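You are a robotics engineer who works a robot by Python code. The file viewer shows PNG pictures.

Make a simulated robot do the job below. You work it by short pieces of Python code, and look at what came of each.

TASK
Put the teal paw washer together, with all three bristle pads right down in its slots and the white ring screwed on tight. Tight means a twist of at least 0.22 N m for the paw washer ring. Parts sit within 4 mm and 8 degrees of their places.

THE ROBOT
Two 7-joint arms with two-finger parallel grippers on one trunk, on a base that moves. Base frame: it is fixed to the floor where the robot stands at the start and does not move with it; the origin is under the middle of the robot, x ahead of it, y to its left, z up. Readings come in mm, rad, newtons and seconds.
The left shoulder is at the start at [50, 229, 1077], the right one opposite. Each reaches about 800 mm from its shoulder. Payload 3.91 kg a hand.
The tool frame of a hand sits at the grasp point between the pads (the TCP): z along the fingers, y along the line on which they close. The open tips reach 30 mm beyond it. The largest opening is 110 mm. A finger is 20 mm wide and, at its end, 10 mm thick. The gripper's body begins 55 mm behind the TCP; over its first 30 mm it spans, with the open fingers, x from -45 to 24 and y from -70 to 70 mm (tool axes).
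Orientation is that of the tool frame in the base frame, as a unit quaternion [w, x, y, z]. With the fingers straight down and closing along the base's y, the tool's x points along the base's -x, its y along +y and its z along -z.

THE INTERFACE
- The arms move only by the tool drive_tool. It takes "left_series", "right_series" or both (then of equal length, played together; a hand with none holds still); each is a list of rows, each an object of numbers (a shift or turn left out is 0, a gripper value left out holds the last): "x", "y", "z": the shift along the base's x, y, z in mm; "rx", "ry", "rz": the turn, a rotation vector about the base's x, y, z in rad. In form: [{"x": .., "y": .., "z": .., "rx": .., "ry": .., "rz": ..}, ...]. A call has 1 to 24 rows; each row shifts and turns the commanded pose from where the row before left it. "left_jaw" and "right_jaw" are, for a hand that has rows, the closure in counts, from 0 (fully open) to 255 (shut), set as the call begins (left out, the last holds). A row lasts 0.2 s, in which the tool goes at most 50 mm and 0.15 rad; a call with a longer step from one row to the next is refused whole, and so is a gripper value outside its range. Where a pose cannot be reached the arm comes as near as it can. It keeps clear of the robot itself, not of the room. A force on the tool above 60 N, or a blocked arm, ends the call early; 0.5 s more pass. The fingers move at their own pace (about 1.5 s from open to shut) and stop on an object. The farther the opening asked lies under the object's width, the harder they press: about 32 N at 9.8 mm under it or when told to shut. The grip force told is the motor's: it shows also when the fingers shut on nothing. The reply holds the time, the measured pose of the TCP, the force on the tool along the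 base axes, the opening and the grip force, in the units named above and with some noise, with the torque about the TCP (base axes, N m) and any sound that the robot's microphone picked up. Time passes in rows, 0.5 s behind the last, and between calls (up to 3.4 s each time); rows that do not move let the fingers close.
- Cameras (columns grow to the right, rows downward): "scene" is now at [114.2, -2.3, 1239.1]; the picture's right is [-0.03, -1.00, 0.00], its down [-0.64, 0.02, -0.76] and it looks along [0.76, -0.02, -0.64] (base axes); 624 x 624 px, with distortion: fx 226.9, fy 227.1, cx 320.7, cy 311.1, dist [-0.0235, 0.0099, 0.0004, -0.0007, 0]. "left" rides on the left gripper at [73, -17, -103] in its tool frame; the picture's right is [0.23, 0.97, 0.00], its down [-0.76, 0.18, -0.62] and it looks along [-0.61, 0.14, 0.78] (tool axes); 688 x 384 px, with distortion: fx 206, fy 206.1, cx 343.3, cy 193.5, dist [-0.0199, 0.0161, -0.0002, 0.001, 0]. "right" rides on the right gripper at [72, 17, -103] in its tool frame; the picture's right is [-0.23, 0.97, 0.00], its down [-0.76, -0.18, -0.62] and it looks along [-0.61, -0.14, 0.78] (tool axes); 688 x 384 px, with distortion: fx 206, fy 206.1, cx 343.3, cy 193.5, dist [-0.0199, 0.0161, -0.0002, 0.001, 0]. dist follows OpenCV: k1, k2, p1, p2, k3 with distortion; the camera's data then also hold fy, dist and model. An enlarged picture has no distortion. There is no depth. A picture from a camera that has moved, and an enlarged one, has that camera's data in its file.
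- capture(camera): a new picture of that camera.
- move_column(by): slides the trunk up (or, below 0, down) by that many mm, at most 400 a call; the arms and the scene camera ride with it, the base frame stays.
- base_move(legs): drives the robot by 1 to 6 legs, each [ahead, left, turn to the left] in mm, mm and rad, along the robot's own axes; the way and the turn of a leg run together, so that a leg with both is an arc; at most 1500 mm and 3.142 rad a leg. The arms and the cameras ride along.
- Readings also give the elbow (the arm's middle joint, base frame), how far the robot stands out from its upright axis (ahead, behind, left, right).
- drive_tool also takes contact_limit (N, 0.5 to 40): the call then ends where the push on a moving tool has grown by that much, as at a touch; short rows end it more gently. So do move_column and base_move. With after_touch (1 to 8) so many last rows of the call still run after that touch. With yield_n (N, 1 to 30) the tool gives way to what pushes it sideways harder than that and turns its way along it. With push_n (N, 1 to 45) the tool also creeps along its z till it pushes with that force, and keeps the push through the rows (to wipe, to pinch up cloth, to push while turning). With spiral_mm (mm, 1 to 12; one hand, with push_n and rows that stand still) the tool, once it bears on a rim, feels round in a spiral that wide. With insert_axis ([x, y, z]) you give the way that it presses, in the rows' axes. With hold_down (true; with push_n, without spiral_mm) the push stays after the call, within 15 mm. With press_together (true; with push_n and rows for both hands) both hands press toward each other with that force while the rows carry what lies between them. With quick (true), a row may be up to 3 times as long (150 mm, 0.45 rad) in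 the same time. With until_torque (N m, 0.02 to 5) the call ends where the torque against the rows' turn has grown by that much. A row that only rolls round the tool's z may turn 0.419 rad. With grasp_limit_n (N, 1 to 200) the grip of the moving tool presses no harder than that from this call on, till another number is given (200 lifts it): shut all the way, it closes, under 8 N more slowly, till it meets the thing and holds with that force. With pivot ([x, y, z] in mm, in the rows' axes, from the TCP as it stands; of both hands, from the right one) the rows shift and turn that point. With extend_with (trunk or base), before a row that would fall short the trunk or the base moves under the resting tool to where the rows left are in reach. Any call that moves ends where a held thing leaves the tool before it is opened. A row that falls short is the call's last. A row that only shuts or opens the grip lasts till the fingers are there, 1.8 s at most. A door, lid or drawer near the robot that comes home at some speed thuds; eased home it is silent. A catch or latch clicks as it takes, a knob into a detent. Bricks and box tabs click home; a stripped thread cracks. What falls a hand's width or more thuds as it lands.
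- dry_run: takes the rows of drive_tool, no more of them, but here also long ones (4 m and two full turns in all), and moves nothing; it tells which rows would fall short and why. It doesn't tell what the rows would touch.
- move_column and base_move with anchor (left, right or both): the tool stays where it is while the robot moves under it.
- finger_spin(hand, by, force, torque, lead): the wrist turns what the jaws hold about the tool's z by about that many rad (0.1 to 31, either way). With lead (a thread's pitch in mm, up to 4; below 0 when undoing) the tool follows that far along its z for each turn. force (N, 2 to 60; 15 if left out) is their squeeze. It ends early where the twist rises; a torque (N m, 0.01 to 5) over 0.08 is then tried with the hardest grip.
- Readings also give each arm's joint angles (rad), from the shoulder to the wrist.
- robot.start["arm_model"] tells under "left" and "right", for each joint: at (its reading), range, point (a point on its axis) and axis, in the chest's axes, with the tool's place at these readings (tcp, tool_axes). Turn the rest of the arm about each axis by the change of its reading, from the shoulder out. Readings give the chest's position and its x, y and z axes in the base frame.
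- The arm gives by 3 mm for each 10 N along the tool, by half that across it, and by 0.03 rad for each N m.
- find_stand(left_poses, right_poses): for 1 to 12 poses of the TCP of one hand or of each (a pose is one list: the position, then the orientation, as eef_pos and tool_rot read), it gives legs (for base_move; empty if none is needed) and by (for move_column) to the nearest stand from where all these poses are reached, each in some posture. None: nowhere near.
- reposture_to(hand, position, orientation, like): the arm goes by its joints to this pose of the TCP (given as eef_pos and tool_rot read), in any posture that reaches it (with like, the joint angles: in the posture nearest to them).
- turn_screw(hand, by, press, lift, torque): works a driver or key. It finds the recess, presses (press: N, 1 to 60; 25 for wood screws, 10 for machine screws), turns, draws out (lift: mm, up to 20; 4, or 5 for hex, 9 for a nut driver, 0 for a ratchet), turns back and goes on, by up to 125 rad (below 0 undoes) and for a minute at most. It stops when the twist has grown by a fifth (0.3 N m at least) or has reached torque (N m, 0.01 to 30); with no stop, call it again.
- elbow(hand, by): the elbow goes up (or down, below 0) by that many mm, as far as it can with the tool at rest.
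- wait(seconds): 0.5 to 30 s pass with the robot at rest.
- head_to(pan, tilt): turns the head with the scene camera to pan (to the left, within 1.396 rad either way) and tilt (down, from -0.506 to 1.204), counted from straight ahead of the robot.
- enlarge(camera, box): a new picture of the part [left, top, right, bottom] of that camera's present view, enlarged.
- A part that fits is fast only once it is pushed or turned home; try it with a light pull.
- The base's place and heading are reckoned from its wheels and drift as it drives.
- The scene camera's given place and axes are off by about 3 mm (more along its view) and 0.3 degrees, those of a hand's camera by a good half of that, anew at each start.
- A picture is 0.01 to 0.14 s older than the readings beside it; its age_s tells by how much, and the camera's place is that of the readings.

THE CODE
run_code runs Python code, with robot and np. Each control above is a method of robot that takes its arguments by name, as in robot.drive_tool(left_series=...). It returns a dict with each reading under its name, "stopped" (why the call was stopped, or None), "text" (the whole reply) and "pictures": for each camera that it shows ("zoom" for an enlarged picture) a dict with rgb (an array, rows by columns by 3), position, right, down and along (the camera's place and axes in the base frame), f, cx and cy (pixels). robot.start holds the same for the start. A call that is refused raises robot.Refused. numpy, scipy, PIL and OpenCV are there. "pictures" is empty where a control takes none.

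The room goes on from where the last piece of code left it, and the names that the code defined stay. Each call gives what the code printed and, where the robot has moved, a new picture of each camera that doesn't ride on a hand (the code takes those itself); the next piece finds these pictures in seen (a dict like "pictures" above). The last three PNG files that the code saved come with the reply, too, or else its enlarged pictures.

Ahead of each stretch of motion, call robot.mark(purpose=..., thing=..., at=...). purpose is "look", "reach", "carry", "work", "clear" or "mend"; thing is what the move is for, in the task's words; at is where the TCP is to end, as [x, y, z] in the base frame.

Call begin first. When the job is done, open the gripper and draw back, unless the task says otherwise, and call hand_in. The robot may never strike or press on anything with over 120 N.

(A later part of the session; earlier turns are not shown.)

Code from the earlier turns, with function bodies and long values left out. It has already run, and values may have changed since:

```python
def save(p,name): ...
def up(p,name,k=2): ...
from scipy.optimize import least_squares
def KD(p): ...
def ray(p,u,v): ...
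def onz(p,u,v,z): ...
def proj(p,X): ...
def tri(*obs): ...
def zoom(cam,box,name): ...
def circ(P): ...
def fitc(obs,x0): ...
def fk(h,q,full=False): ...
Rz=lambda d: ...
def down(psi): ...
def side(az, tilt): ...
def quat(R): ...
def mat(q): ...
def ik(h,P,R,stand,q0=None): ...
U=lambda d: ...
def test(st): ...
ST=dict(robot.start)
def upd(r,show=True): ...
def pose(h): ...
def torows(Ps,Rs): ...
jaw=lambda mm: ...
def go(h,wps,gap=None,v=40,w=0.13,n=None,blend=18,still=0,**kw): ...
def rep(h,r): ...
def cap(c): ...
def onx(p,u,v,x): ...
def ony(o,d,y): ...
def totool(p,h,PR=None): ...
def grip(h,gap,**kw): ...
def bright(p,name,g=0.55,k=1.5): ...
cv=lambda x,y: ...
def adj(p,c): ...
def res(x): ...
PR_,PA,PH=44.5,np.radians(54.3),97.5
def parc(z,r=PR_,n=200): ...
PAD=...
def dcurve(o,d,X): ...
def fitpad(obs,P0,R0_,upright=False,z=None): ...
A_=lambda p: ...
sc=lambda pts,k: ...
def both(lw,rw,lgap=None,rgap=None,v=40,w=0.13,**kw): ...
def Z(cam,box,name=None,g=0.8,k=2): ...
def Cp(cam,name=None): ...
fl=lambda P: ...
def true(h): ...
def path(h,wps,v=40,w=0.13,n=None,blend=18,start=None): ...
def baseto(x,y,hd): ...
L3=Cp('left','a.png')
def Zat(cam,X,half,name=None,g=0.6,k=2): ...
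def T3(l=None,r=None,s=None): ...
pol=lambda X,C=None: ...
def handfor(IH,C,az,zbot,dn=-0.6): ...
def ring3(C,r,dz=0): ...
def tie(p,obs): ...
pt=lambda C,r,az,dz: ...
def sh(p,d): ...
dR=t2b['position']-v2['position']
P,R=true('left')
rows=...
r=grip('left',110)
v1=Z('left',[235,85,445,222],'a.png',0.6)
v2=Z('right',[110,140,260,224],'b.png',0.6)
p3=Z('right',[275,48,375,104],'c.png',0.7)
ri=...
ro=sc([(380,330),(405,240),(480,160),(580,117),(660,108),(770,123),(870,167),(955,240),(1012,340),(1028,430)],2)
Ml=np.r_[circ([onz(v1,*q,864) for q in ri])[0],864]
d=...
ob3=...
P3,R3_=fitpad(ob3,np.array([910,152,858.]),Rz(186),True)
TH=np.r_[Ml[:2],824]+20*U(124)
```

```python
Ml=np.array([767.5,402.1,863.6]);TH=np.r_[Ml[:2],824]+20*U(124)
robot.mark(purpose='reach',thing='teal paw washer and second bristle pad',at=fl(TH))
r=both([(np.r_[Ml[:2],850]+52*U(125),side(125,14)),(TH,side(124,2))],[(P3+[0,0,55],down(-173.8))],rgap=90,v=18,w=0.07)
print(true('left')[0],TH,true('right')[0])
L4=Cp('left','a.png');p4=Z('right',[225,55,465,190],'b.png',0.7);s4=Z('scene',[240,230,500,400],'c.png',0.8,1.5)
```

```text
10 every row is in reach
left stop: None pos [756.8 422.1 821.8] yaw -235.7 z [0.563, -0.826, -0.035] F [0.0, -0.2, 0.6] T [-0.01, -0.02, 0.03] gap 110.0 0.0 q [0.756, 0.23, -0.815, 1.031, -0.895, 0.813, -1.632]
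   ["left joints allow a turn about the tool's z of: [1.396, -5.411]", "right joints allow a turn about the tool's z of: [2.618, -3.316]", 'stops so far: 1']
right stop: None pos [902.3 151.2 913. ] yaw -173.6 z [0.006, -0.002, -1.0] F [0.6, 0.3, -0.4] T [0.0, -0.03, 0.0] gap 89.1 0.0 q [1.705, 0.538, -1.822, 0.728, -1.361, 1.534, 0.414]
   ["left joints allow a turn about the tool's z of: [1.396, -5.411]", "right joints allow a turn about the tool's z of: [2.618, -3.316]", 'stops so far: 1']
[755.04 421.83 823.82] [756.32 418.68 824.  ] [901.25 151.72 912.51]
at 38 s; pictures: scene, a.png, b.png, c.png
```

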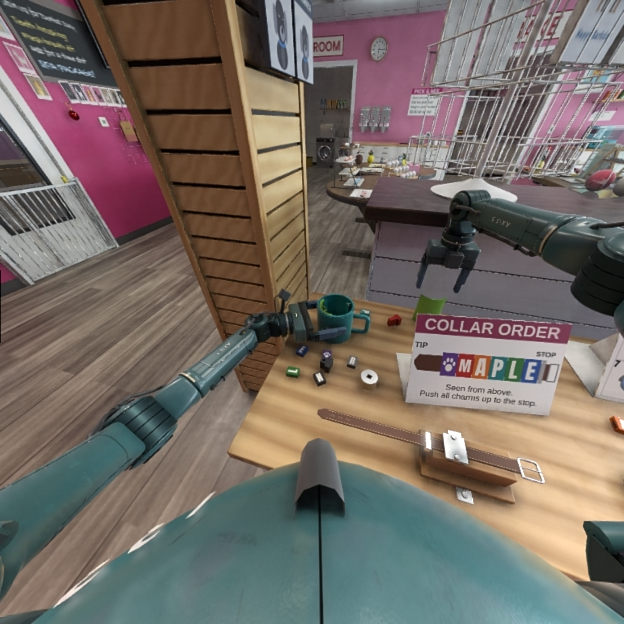

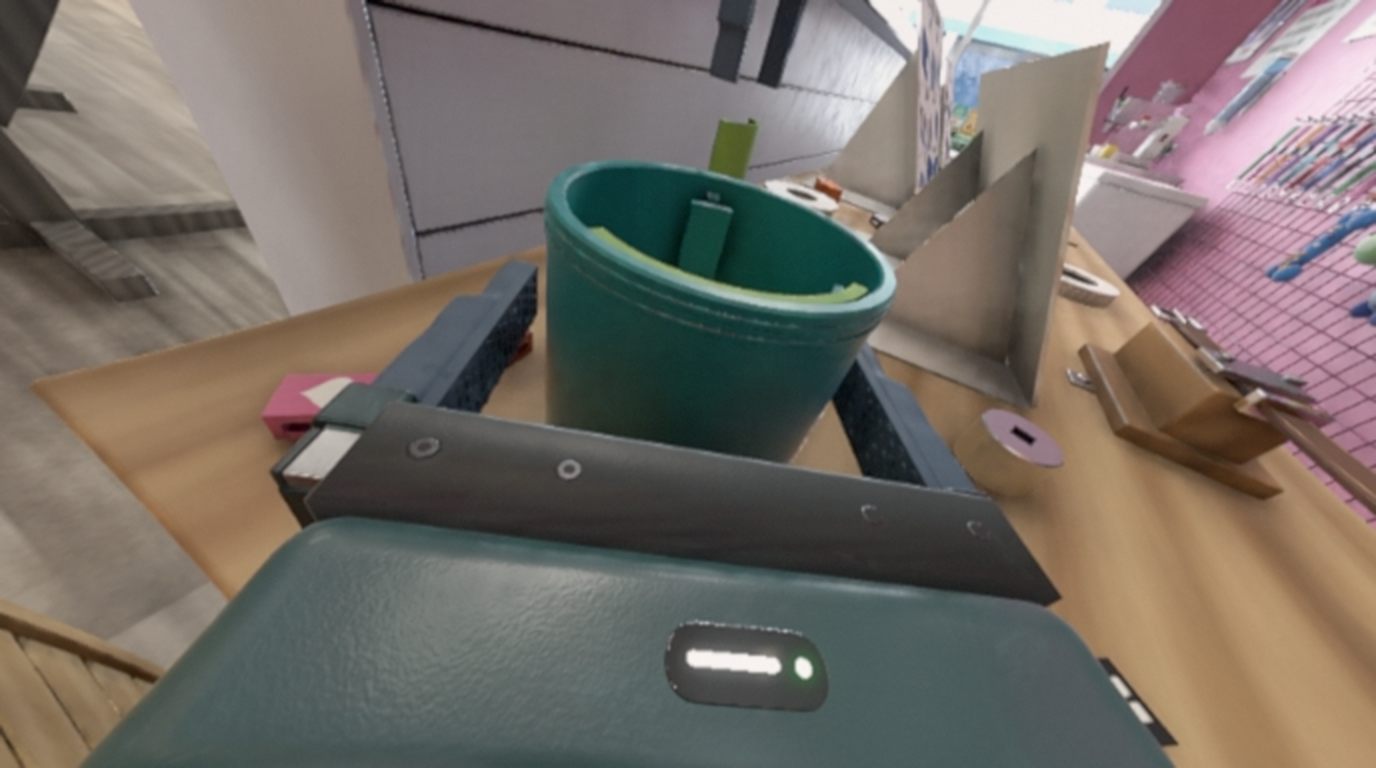

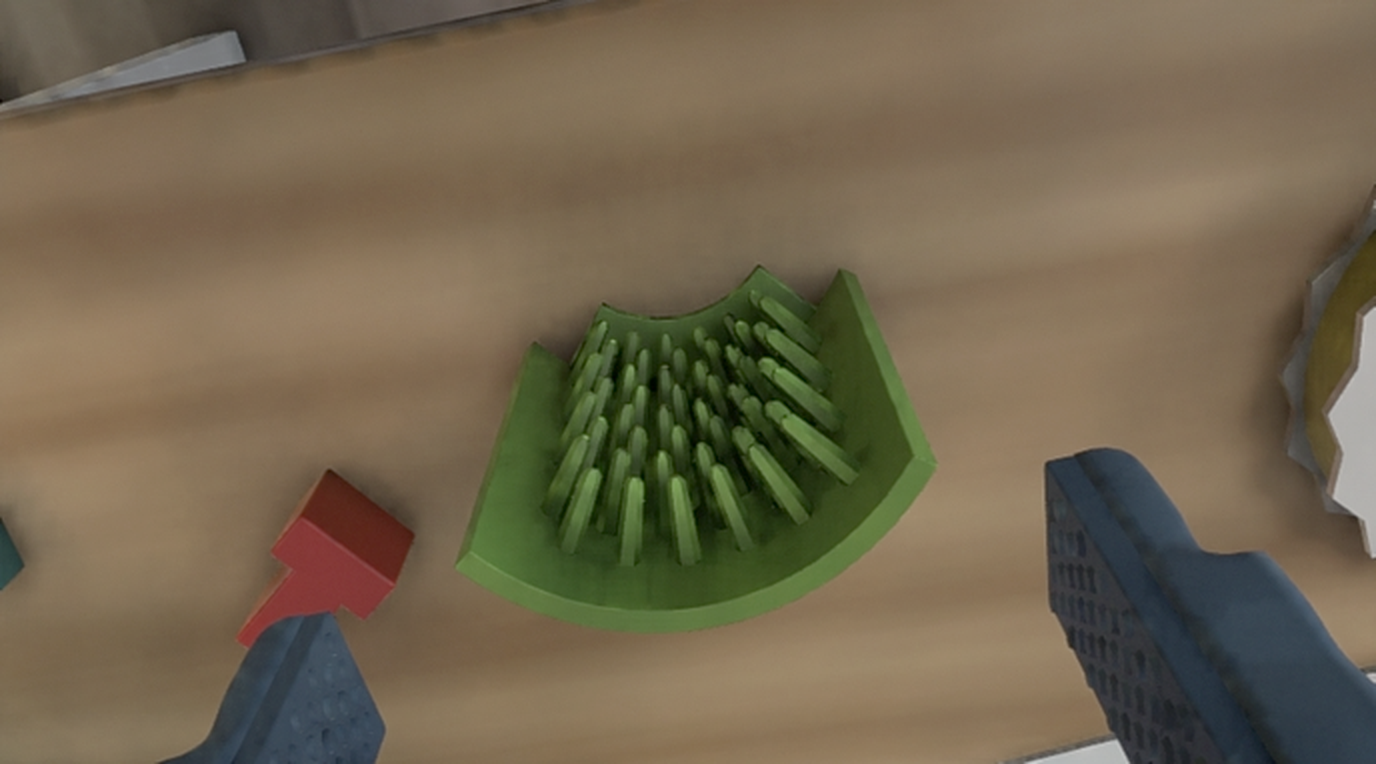

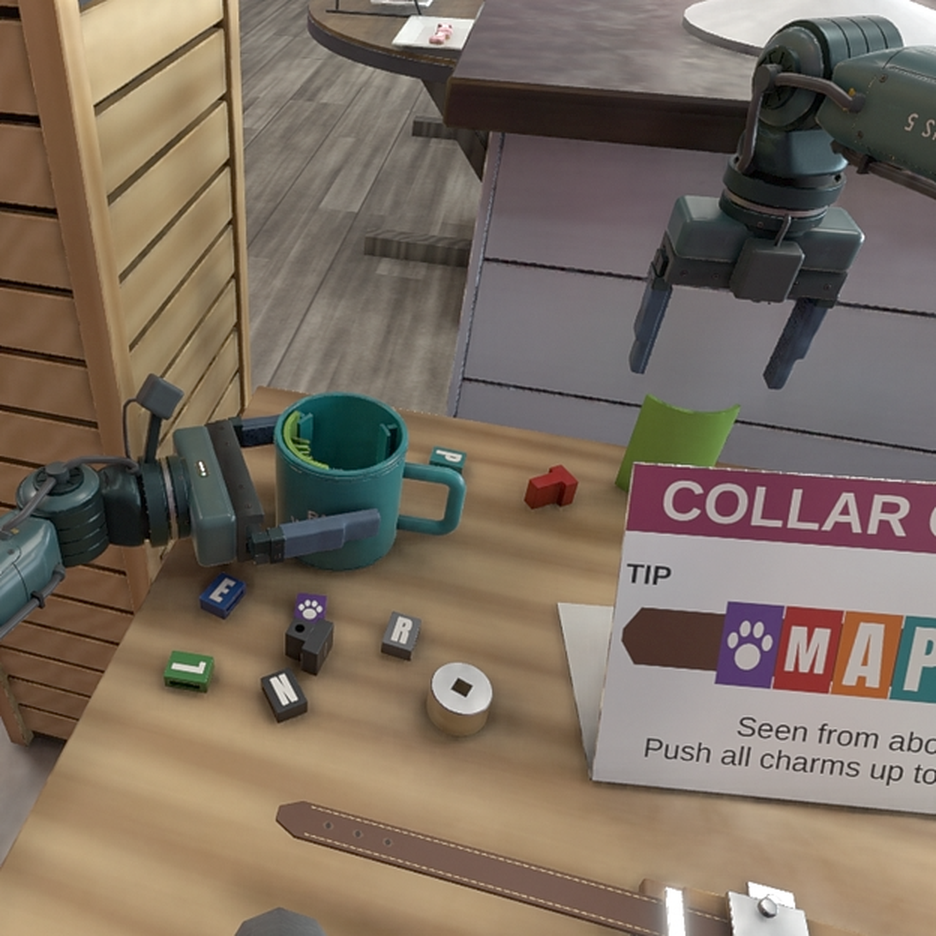

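```python
ob4=[(p4,'t-',sc([(456,567)],2)),(p4,'t+',sc([(937,463)],2)),(p4,'ti-',sc([(469,552)],2)),(p4,'ti+',sc([(915,456)],2)),(p4,'bi-',sc([(536,341)],2)),(p4,'bi+',sc([(839,268)],2)),(p4,'b+',sc([(855,273)],2)),(p4,'top',sc([(510,602),(580,625),(660,633),(750,621),(830,581),(890,529)],2))]
P3a,_=fitpad(ob4,P3,R3_,True);P3,R3_=fitpad(ob4+ob3,P3,R3_,True)
t=totool(p4,'right',true('right'));print('tips',onz(t,331/2,612/2,30),onz(t,386/2,730/2,30),onz(t,1045/2,463/2,30),onz(t,1050/2,603/2,30))
robot.mark(purpose='reach',thing='second bristle pad',at=fl(P3+[0,0,12]))
r=both([(np.r_[Ml[:2],824]+19*U(124),side(124,2))],[(P3+[0,0,12],down(-173.8))],v=12,contact_limit=3)
print(true('left')[0],true('right')[0])
p5=Z('right',[225,75,465,210],'b.png',0.7)
if not r['stopped']:
    r=upd(robot.drive_tool(left_series=[{'x':0}],right_series=[{'x':0}],left_jaw=255,right_jaw=255,grasp_limit_n=20),False);rep('left',r);rep('right',r)
p6=Z('right',[225,75,465,210],'c.png',0.7)
l5=Z('left',[235,60,485,200],'a.png',0.6)
```

```text
pad at [902.43 151.25 857.88] normal az -173.5 up [-0.0, 0.0, 1.0] err 0.48
pad at [902.25 151.74 857.71] normal az -173.6 up [-0.0, 0.0, 1.0] err 0.86
tips [ 10.28 -45.29  30.  ] [ -9.1  -45.52  30.  ] [ 9.89 45.95 30.  ] [-9.57 45.9  30.  ]
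6 every row is in reach
left stop: None pos [759.1 417.3 822.2] yaw -235.9 z [0.56, -0.828, -0.039] F [-0.4, -0.3, 1.4] T [0.0, -0.01, 0.02] gap 110.0 0.0 q [0.763, 0.218, -0.822, 1.021, -0.899, 0.808, -1.621]
   ["left joints allow a turn about the tool's z of: [1.396, -5.411]", "right joints allow a turn about the tool's z of: [2.618, -3.316]", 'stops so far: 1']
right stop: None pos [903.8 150.7 868.6] yaw -174.2 z [0.0, -0.002, -1.0] F [0.1, 0.5, -0.2] T [-0.01, 0.02, 0.02] gap 89.1 0.1 q [1.627, 0.529, -1.824, 0.709, -1.37, 1.461, 0.414]
   ["left joints allow a turn about the tool's z of: [1.396, -5.411]", "right joints allow a turn about the tool's z of: [2.618, -3.316]", 'stops so far: 1']
[757.87 416.07 824.18] [903.04 152.5  868.84]
left stop: None pos [759.1 417.2 822.3] yaw -235.8 z [0.561, -0.827, -0.038] F [-0.5, 0.2, 0.4] T [-0.02, -0.01, 0.01] gap 99.5 18.0 q [0.763, 0.218, -0.822, 1.021, -0.899, 0.808, -1.621]
   ['left_mean force: [-0.3, -0.07, 0.07]', 'right_mean force: [-0.04, 0.06, 0.16]', "left joints allow a turn about the tool's z of: [1.396, -5.411]", "right joints allow a turn about the tool's z of: [2.618, -3.316]", 'stops so far: 1']
right stop: None pos [903.8 150.8 868.5] yaw -174.2 z [0.0, -0.002, -1.0] F [0.4, -0.3, -0.5] T [0.0, -0.01, 0.04] gap 71.4 18.8 q [1.627, 0.529, -1.824, 0.709, -1.37, 1.461, 0.414]
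   ['left_mean force: [-0.3, -0.07, 0.07]', 'right_mean force: [-0.04, 0.06, 0.16]', "left joints allow a turn about the tool's z of: [1.396, -5.411]", "right joints allow a turn about the tool's z of: [2.618, -3.316]", 'stops so far: 1']
at 41 s; pictures: scene, b.png, c.png, a.png
```

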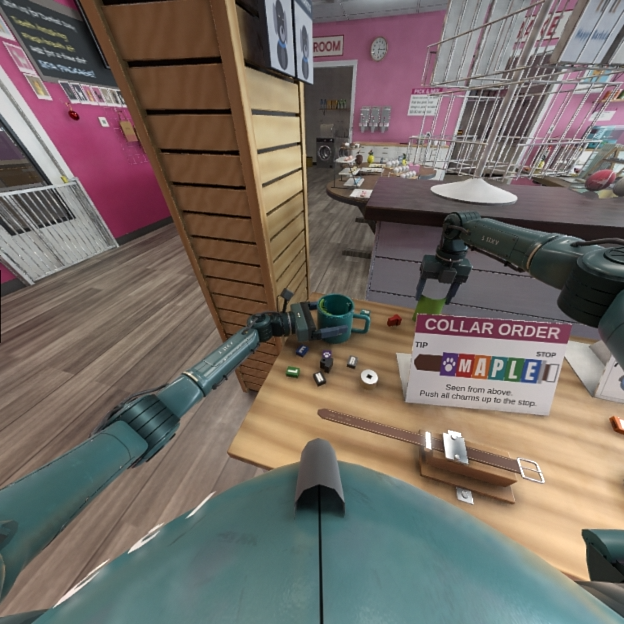

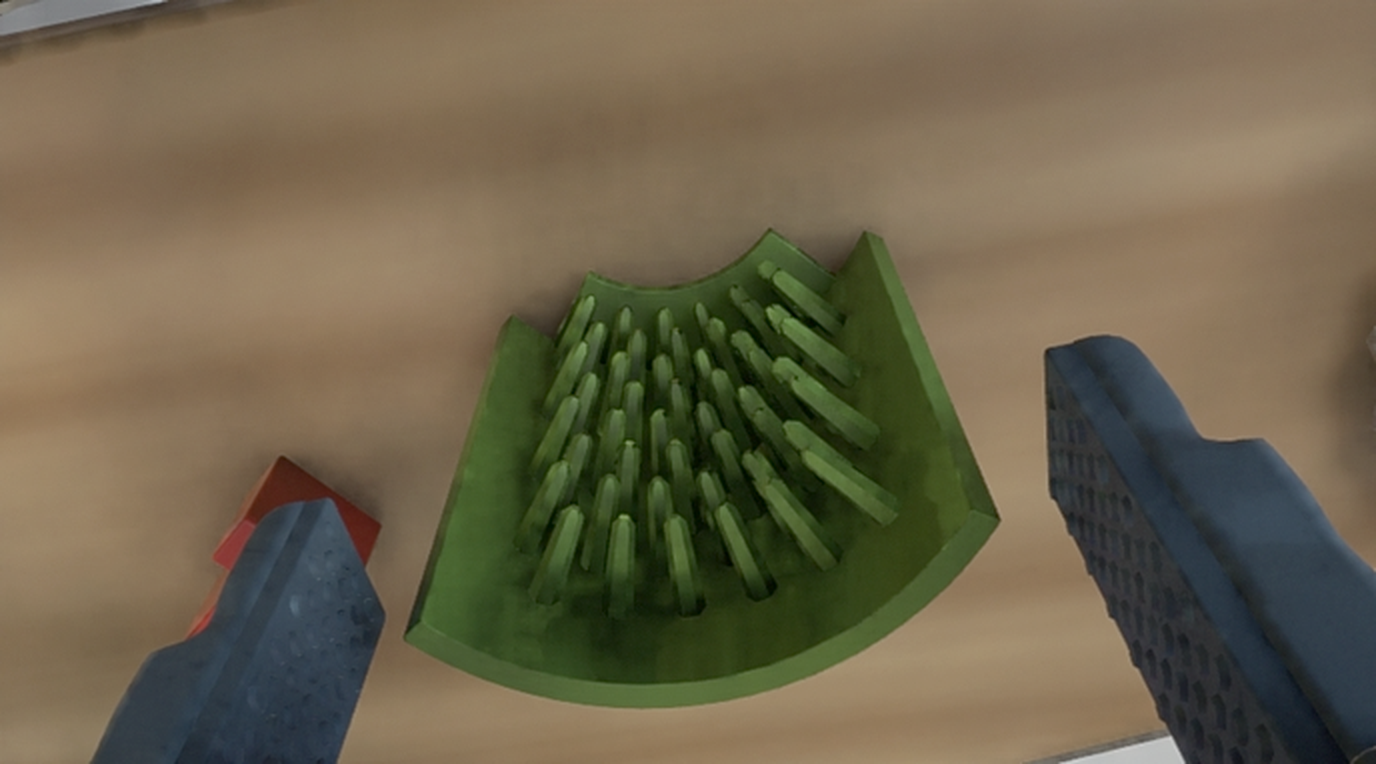

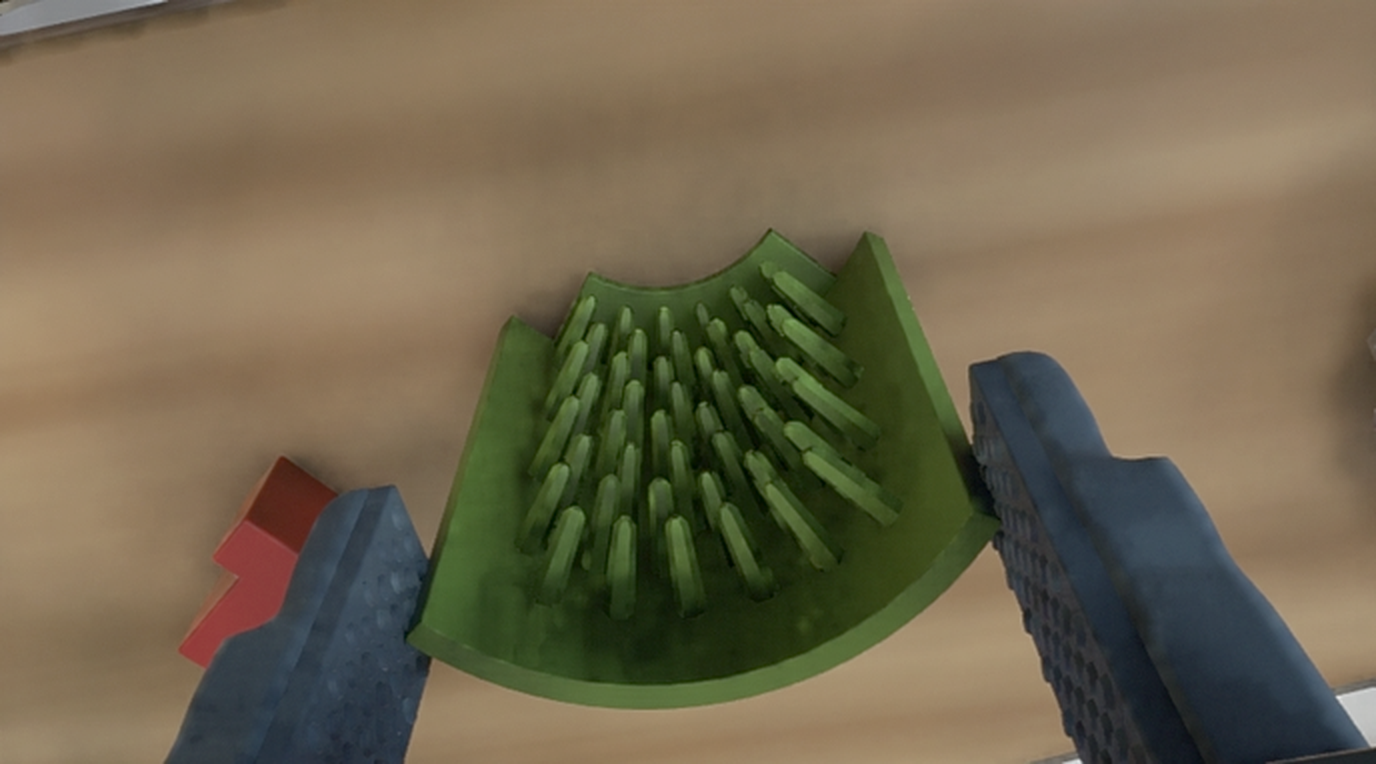

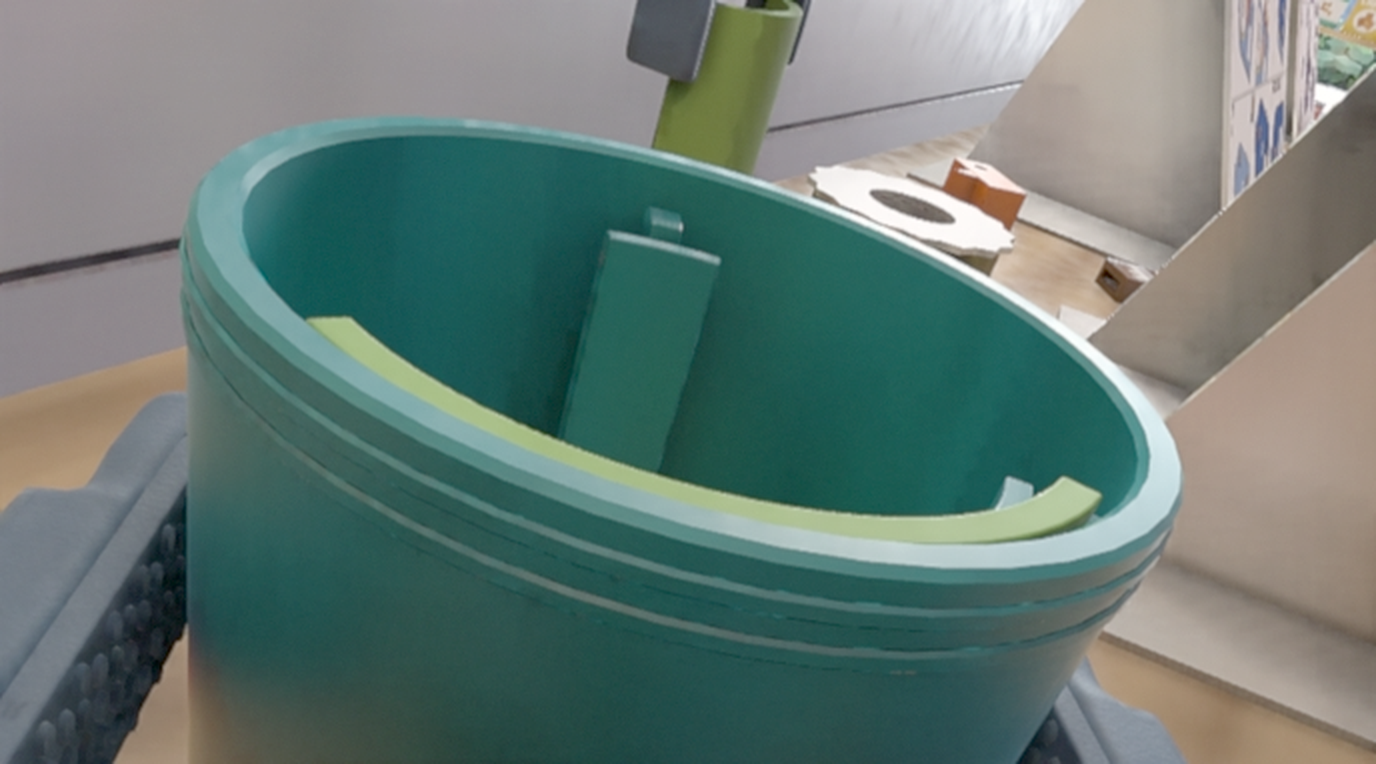

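```python
ob6=[(p6,'t-',sc([(406,638)],2)),(p6,'t+',sc([(1001,520)],2)),(p6,'ti-',sc([(422,623)],2)),(p6,'ti+',sc([(975,513)],2)),(p6,'bi-',sc([(513,315)],2)),(p6,'bi+',sc([(866,231)],2)),(p6,'b+',sc([(883,237)],2)),(p6,'top',sc([(480,680),(570,704),(660,709),(760,694),(860,650),(940,591)],2))]
Pp,Rp=fitpad(ob6,P3,R3_,True);fitpad(ob6,P3,R3_);P,R=true('right');IH3=(R.T@(Pp-P),R.T@Rp);print(IH3[0])
Ph,Rh=handfor(IH3,Ml,246,874,dn=0.3);print(Ph)
robot.mark(purpose='carry',thing='second bristle pad',at=fl(Ph-[0,0,85]))
r=go('right',[(P+[0,0,45],R),([860,235,1000],down(-152)),(Ph+[0,0,16],Rh),(Ph,Rh)],v=35)
q1=Z('right',[225,55,465,205],'a.png',0.6);q2=Z('left',[235,20,485,190],'b.png',0.6);PR7=true('right');print(PR7[0])
```

```text
pad at [902.38 152.32 857.52] normal az -173.7 up [-0.0, 0.0, 1.0] err 0.32
pad at [902.08 152.39 857.24] normal az -173.7 up [-0.004, 0.001, 1.0] err 0.29
[-0.74  0.26 11.21]
[756.85 378.85 982.71]
right stop: None pos [759.  378.8 982.9] yaw -114.1 z [0.0, -0.004, -1.0] F [0.1, 0.9, -1.2] T [-0.05, 0.02, 0.0] gap 71.4 18.7 q [1.827, 0.229, -1.712, 1.047, -1.316, 1.628, 0.012]
   ["right joints allow a turn about the tool's z of: [3.142, -2.967]", 'stops so far: 1']
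[757.05 377.55 983.97]
at 44 s; pictures: scene, a.png, b.png
```

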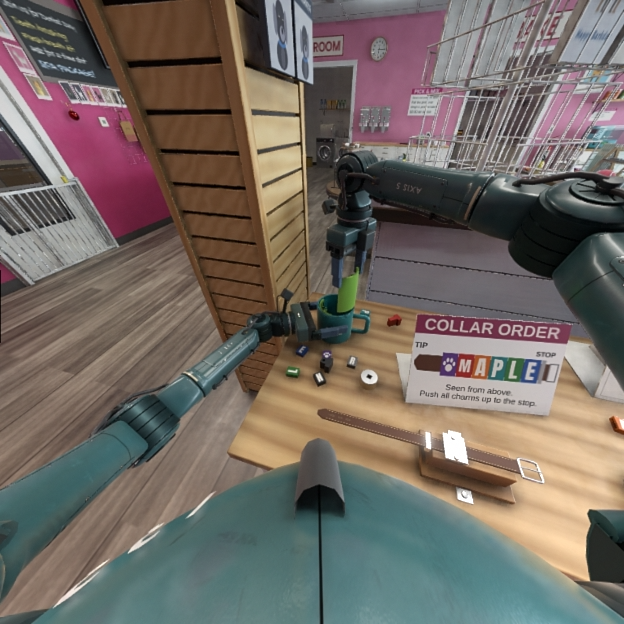

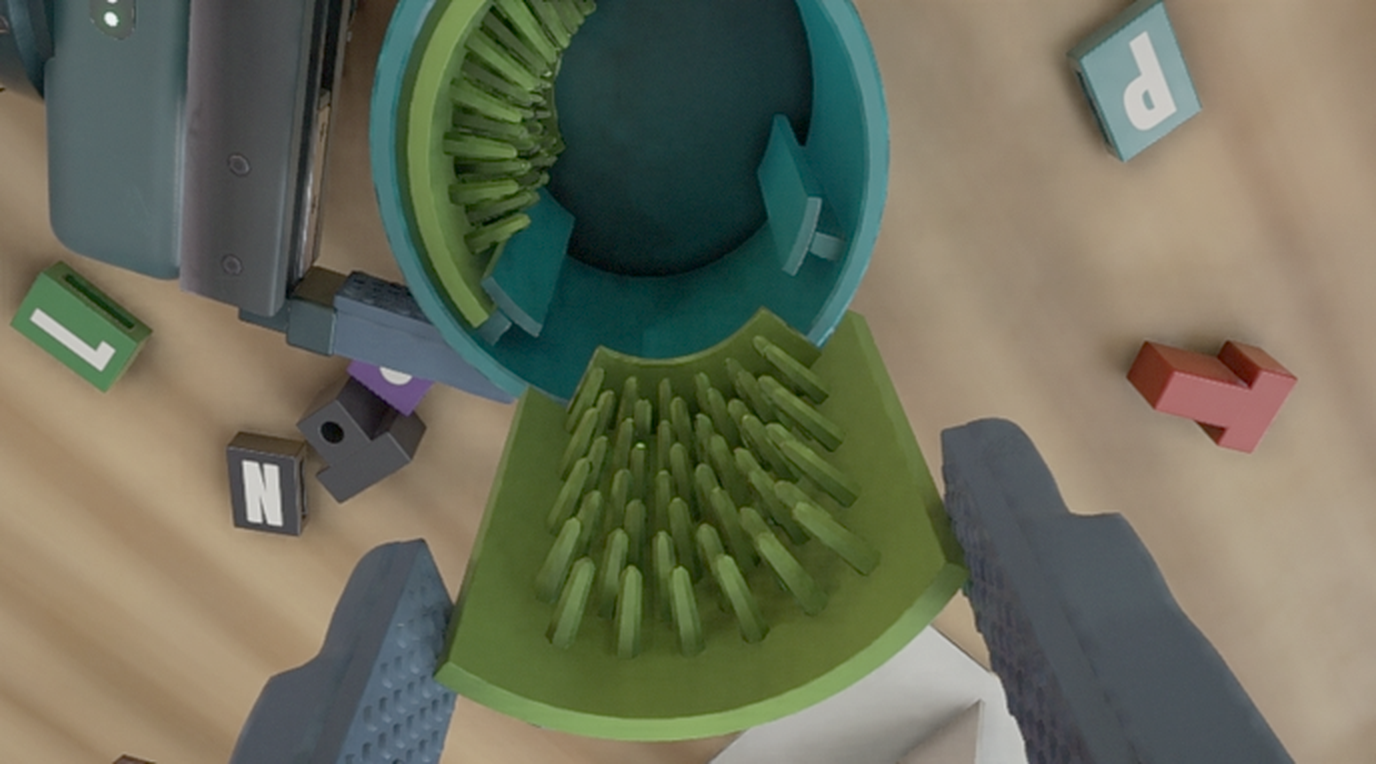

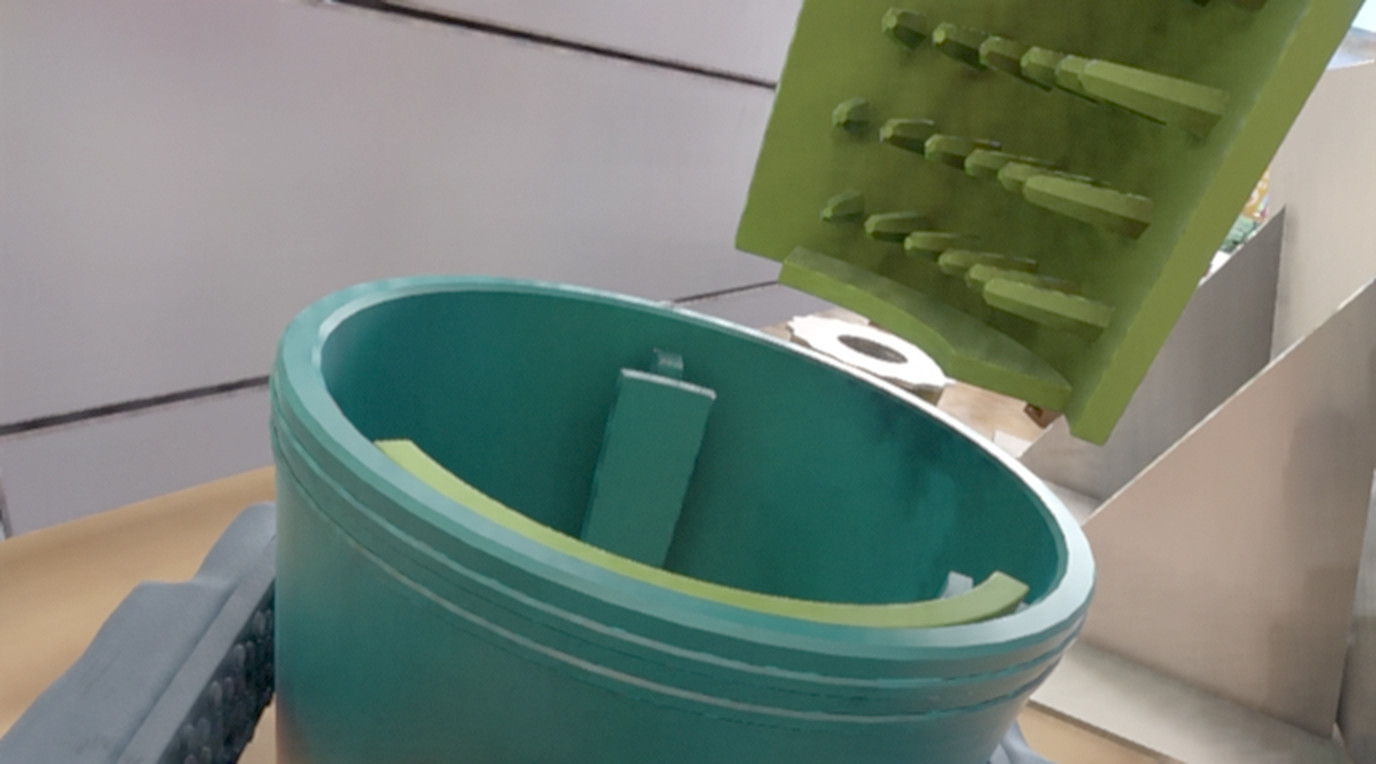

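```python
q3=Z('right',[240,15,440,145],'a.png',0.6)
tl=tie(q2,[(ring3(Ml,45.6),sc([(321,358),(350,318),(420,295),(520,292),(620,307),(720,337),(820,377),(920,430),(1000,486),(1056,560)],2)),(ring3(Ml,49.6),sc([(450,277),(600,289),(900,400)],2)),(pt(Ml,35.6,318,-7.3),sc([(621,374)],2)),(pt(Ml,35.6,294,-7.3),sc([(714,398)],2))]);dL=tl['position']-q2['position']
tr=tie(q1,[(ring3(Ml,49.8),sc([(396,5),(370,130),(385,235),(430,322),(500,378),(856,5),(889,140),(876,240),(850,303)],2)),(pt(Ml,35.6,318,-7.3),sc([(808,196)],2)),(pt(Ml,35.6,294,-7.3),sc([(783,267)],2)),(pt(Ml,38.5,294,-7.3),sc([(794,276)],2)),(pt(Ml,35.6,198,-7.3),sc([(543,326)],2)),(pt(Ml,35.6,174,-7.3),sc([(493,277)],2))])
print('A corner',pol(tri((tl,735/2,248/2),(tr,849/2,309/2))[0],Ml),'C inner',pol(tri((tl,1072/2,434/2),(tr,530/2,386/2))[0],Ml),tri((tl,735/2,248/2),(tr,849/2,309/2)),tri((tl,1072/2,434/2),(tr,530/2,386/2)))
ob=[(tr,'t-',sc([(435,677)],2)),(tr,'t+',sc([(971,571)],2)),(tr,'bi-',sc([(530,386)],2)),(tr,'bi+',sc([(849,309)],2)),(tr,'b+',sc([(864,315)],2)),(tr,'top',sc([(500,714),(660,741),(840,690)],2)),(tl,'bi+',sc([(735,248)],2)),(tl,'bi-',sc([(1072,434)],2)),(tl,'b-',sc([(1103,446)],2))]
Pp,Rp=fitpad(ob,PR7[0]+PR7[1]@IH3[0],PR7[1]@IH3[1]);print(PR7[0]+PR7[1]@IH3[0])
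for k in ('b-','bi-','b+','bi+','t-','t+'): print(k,pol((PAD[k]@Rp.T+Pp)[0],Ml))
print('apex',pol(PAD['bot'][100]@Rp.T+Pp,Ml),'axis offset at bottom',Pp+Rp@[-PR_*np.cos(PA),0,-PH]-Ml)
```

```text
tie [-0.51 -1.07  0.35] 1.29
tie [ 1.2  -4.46 -0.71] 1.33
A corner (46.9, 298.1, 875.7) C inner (41.6, 201.1, 875.6) (array([789.6, 360.7, 875.7]), [0.1, 0.1]) (array([728.7, 387.1, 875.6]), [0.4, 0.4])
pad at [758.6  372.77 973.04] normal az -113.5 up [0.004, 0.008, 1.0] err 0.6
[757.02 376.74 972.77]
b- (45.2, 200.4, 875.5)
bi- (41.6, 201.1, 875.5)
b+ (50.5, 298.2, 875.5)
bi+ (46.8, 298.0, 875.5)
t- (44.6, 199.6, 973.0)
t+ (50.0, 299.0, 973.0)
apex (50.0, 250.8, 875.7) axis offset at bottom [ 1.08 -6.33 11.71]
at 44 s; pictures: a.png
```

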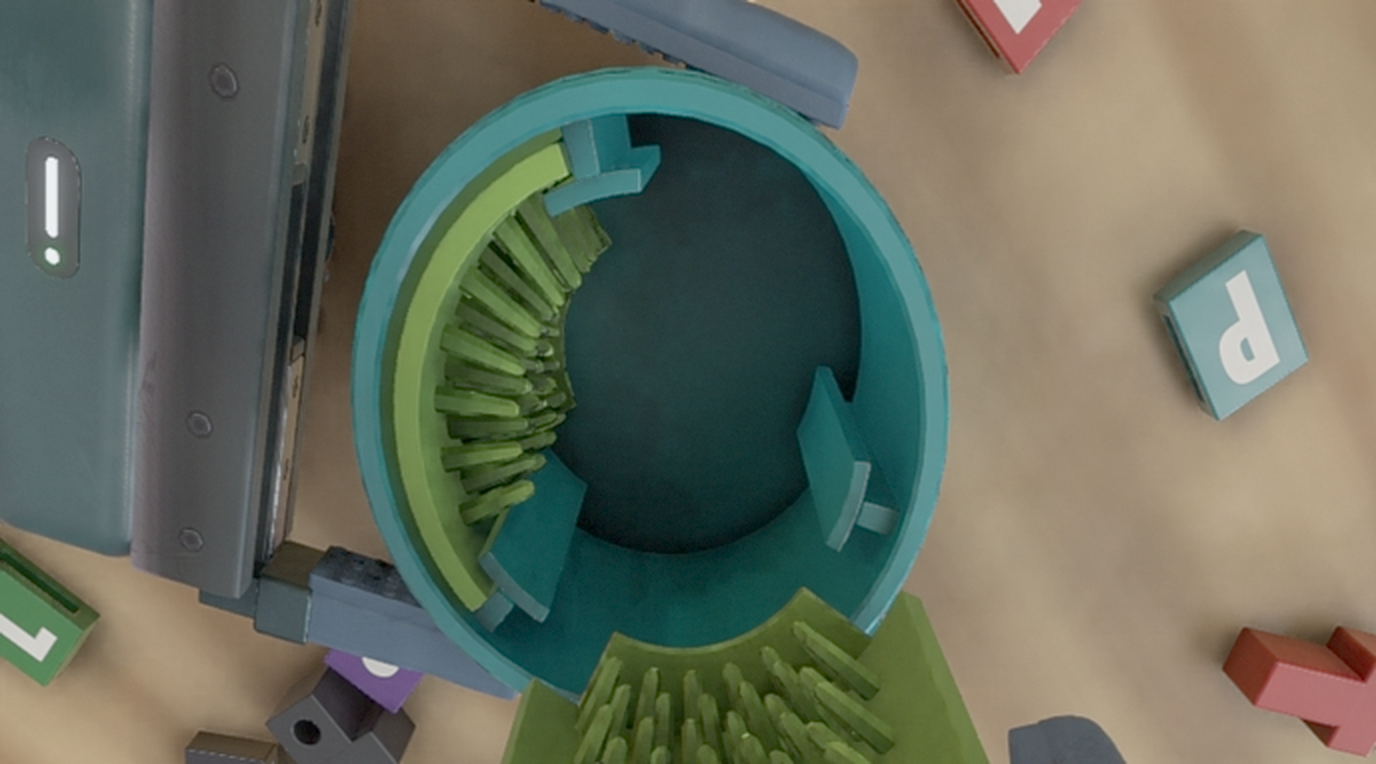

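```python
def fitmug(p,rings,pts,C0,z=None):
    def f(x):
        C=C0+x[:3];out=[dcurve(*ray(p,*q),ring3(C,r,dz)) for r,dz,qs in rings for q in qs]
        out+=[dcurve(*ray(p,*q),pt(C,r,az+x[3],dz)) for r,az,dz,q in pts]
        return np.concatenate(out+[[x[2]*.2]])
    s=least_squares(f,np.zeros(4));print('mug',C0+s.x[:3],'turn',s.x[3].round(2),'err',np.abs(s.fun).max().round(2));return C0+s.x[:3],s.x[3]
h2=lambda u,v:(u/2,v/2)
Mr,tw=fitmug(q3,[(49.8,-.3,sc([(650,68),(540,87),(440,157),(375,265),(352,400),(375,525),(430,622),(500,683),(760,92),(850,160),(918,270),(948,400),(937,505),(908,578)],2))],
 [(35.6,318,-7.3,h2(856,460)),(38.5,318,-7.3,h2(872,463)),(35.6,294,-7.3,h2(826,543)),(38.5,294,-7.3,h2(839,551)),(35.6,198,-7.3,h2(549,610)),(38.5,198,-7.3,h2(541,623)),(35.6,174,-7.3,h2(491,555)),(35.6,54,-7.3,h2(641,192)),(38.5,54,-7.3,h2(640,169)),(35.6,78,-7.3,h2(552,217)),(38.5,78,-7.3,h2(543,197))],Ml)
Ml2,twl=fitmug(q2,[(45.6,-.5,sc([(321,358),(350,318),(420,295),(520,292),(620,307),(720,337),(820,377),(920,430),(1000,486),(1056,560)],2)),(49.3,0,sc([(450,277),(600,289),(900,400)],2))],[(35.6,318,-7.3,h2(621,374)),(35.6,294,-7.3,h2(714,398)),(35.6,198,-7.3,h2(951,572)),(38.5,198,-7.3,h2(974,578))],Ml)
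obr=[(q1,k,p) for _,k,p in ob[:6]]
Pq,Rq=fitpad(obr,PR7[0]+PR7[1]@IH3[0],PR7[1]@IH3[1]);print('right cam offset',Pq+Rq@[-PR_*np.cos(PA),0,-PH]-Mr)
Pq2,Rq2=PR7[0]+PR7[1]@IH3[0],PR7[1]@IH3[1];print('by grip',Pq2+Rq2@[-PR_*np.cos(PA),0,-PH]-Mr,Rq2[:,2])
def rebase(p,C,tw,C2,tw2):
    q=dict(p);R=Rz(tw2-tw);q['position']=C2+R@(p['position']-C)
    for k in ('right','down','along'):q[k]=R@p[k]
    return q
ql=rebase(q2,Ml2,twl,Mr,tw)
Pq3,Rq3=fitpad(obr+[(ql,k,p) for _,k,p in ob[6:]],Pq,Rq);print('both',Pq3+Rq3@[-PR_*np.cos(PA),0,-PH]-Mr)
```

```text
mug [766.17 406.45 864.99] turn -0.12 err 0.58
mug [767.3  404.19 863.84] turn -0.09 err 1.17
pad at [756.9  376.48 972.6 ] normal az -113.6 up [-0.002, 0.003, 1.0] err 0.3
right cam offset [ 1.28 -6.49 10.06]
by grip [ 1.24 -6.45 10.15] [0.   0.01 1.  ]
pad at [757.58 377.4  974.07] normal az -113.6 up [0.004, 0.009, 1.0] err 0.62
both [ 1.44 -6.11 11.34]
at 44 s; pictures: none, as the robot has not moved
```

```python
P,R=true('right')
r=go('right',[(P+[-1.3,6.4,-5],R),(P+[-1.3,6.4,-13.5],R)],v=6,blend=2,contact_limit=3)
P,R=true('right');print('offset',P+R@(IH3[0]+IH3[1]@[-PR_*np.cos(PA),0,-PH])-Mr)
q1=Z('right',[270,75,410,153],'a.png',0.55);q2=Z('left',[235,20,485,190],'b.png',0.6)
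```

```text
right stop: None pos [758.8 383.5 969.5] yaw -114.2 z [0.0, -0.004, -1.0] F [-0.9, -0.7, -0.9] T [-0.02, 0.0, 0.01] gap 71.4 18.8 q [1.805, 0.215, -1.719, 1.044, -1.326, 1.606, 0.021]
   ["right joints allow a turn about the tool's z of: [2.967, -2.967]", 'stops so far: 1']
offset [ 1.23 -1.21 -4.5 ]
at 46 s; pictures: scene, a.png, b.png
```

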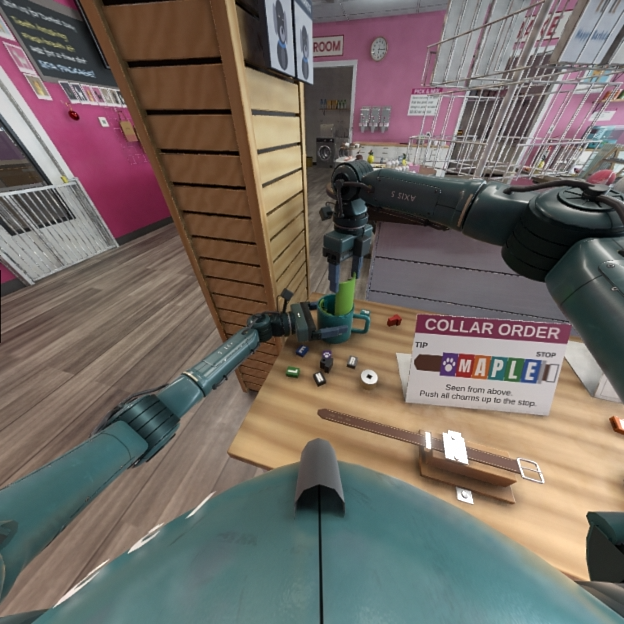

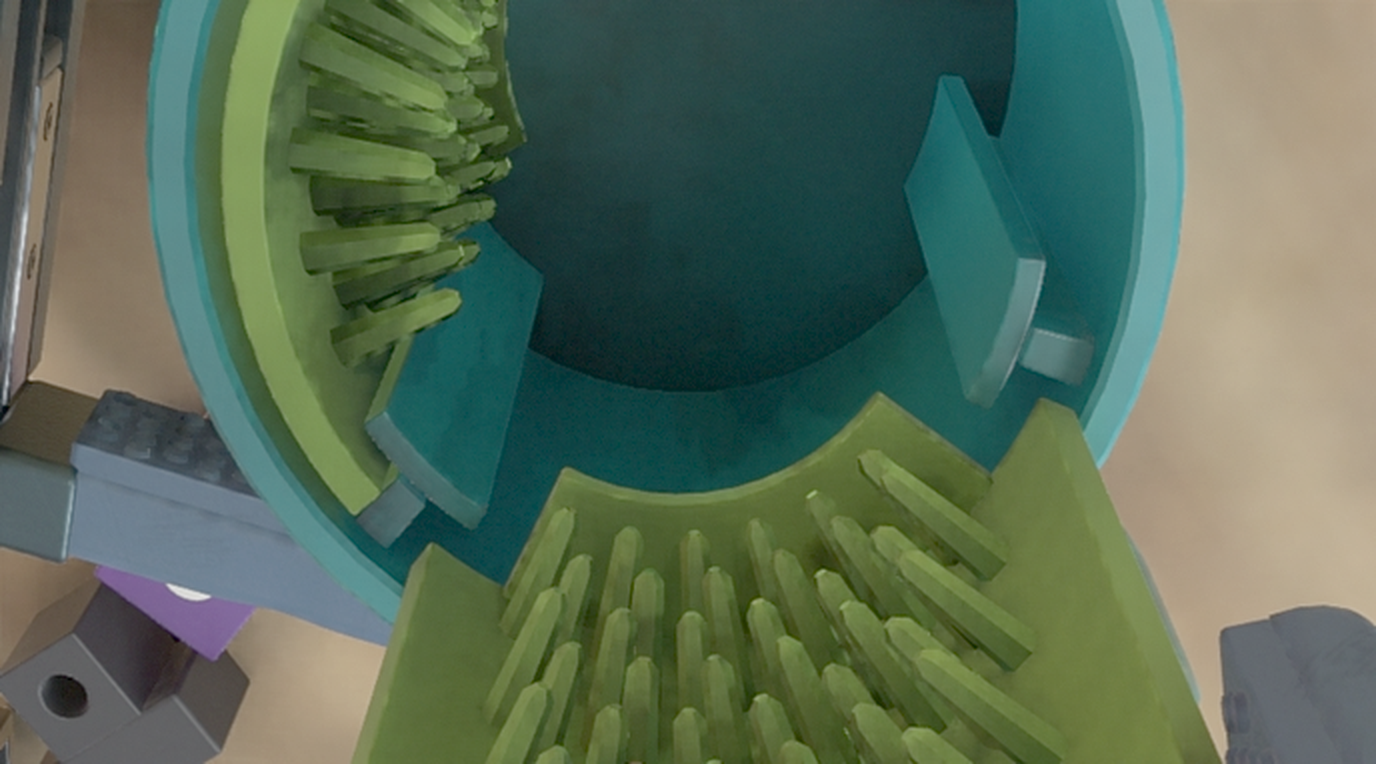

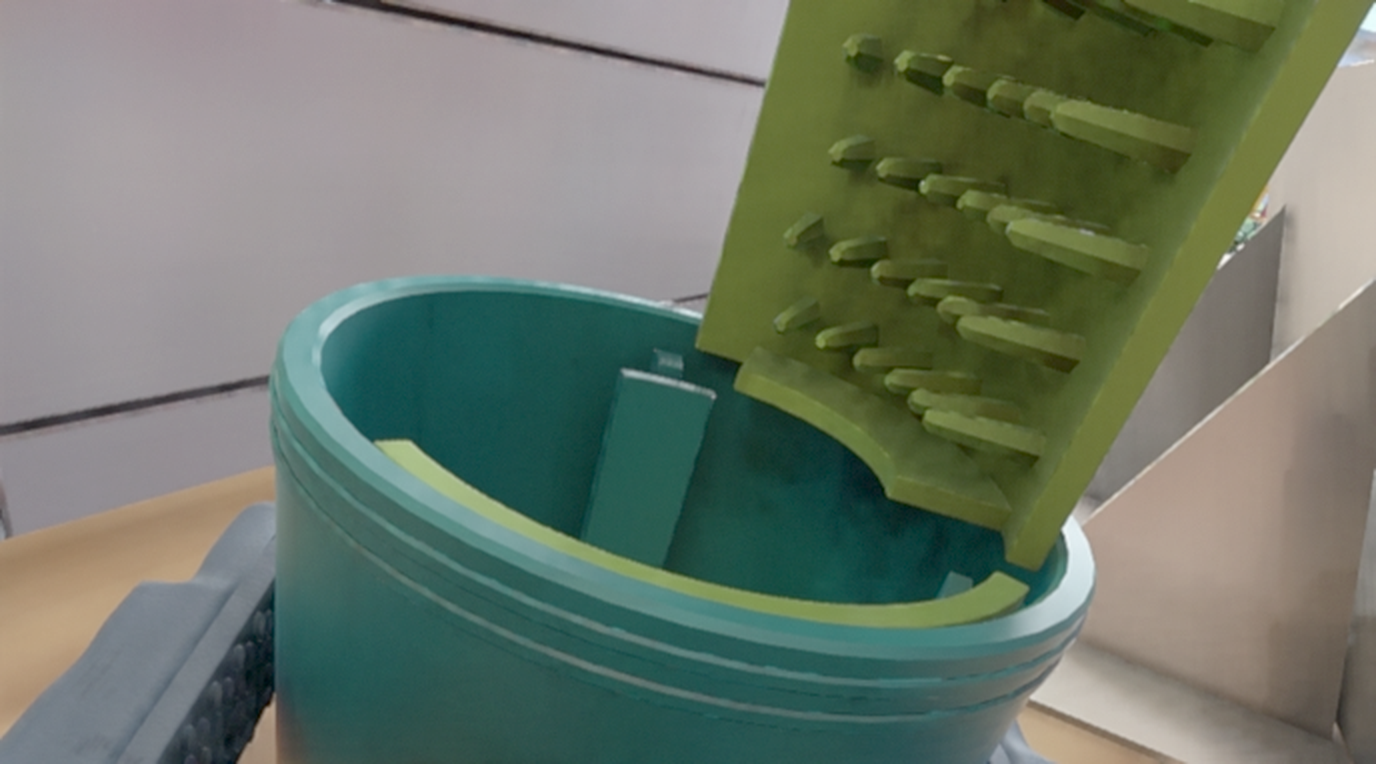

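```python
P,R=true('right')
rows=[dict(x=-0.4,y=0.05,z=-1.5),dict(x=-0.3,y=0.05,z=-2.5)]+[dict(z=-4.8)]*14
r=upd(robot.drive_tool(right_series=rows,contact_limit=5),False);rep('right',r)
P,R=true('right');print('offset',P+R@(IH3[0]+IH3[1]@[-PR_*np.cos(PA),0,-PH])-Mr)
q1=Z('right',[200,30,480,210],'a.png',0.55)
if not r['stopped']:
    robot.mark(purpose='clear',thing='second bristle pad',at=fl(P))
    r=grip('right',90)
q3=Z('right',[200,30,480,210],'b.png',0.55);q2=Z('left',[235,20,485,190],'c.png',0.6)
```

```text
right stop: None pos [757.5 384.2 898.2] yaw -114.2 z [-0.001, -0.003, -1.0] F [-0.2, -0.4, -0.7] T [0.0, 0.03, -0.01] gap 71.4 18.3 q [1.693, 0.232, -1.761, 1.094, -1.391, 1.485, 0.049]
   ["right joints allow a turn about the tool's z of: [2.967, -2.967]", 'stops so far: 1']
offset [ -0.85  -2.05 -75.86]
right stop: None pos [757.5 384.2 898.1] yaw -114.2 z [-0.001, -0.003, -1.0] F [-1.4, 0.1, -0.6] T [-0.01, -0.01, 0.01] gap 90.2 0.1 q [1.693, 0.232, -1.761, 1.094, -1.391, 1.485, 0.049]
   ['left_mean force: [-0.12, -0.69, 0.27]', 'right_mean force: [-0.32, 0.24, -0.39]', "right joints allow a turn about the tool's z of: [2.967, -2.967]", 'stops so far: 1']
at 50 s; pictures: scene, a.png, b.png, c.png
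```

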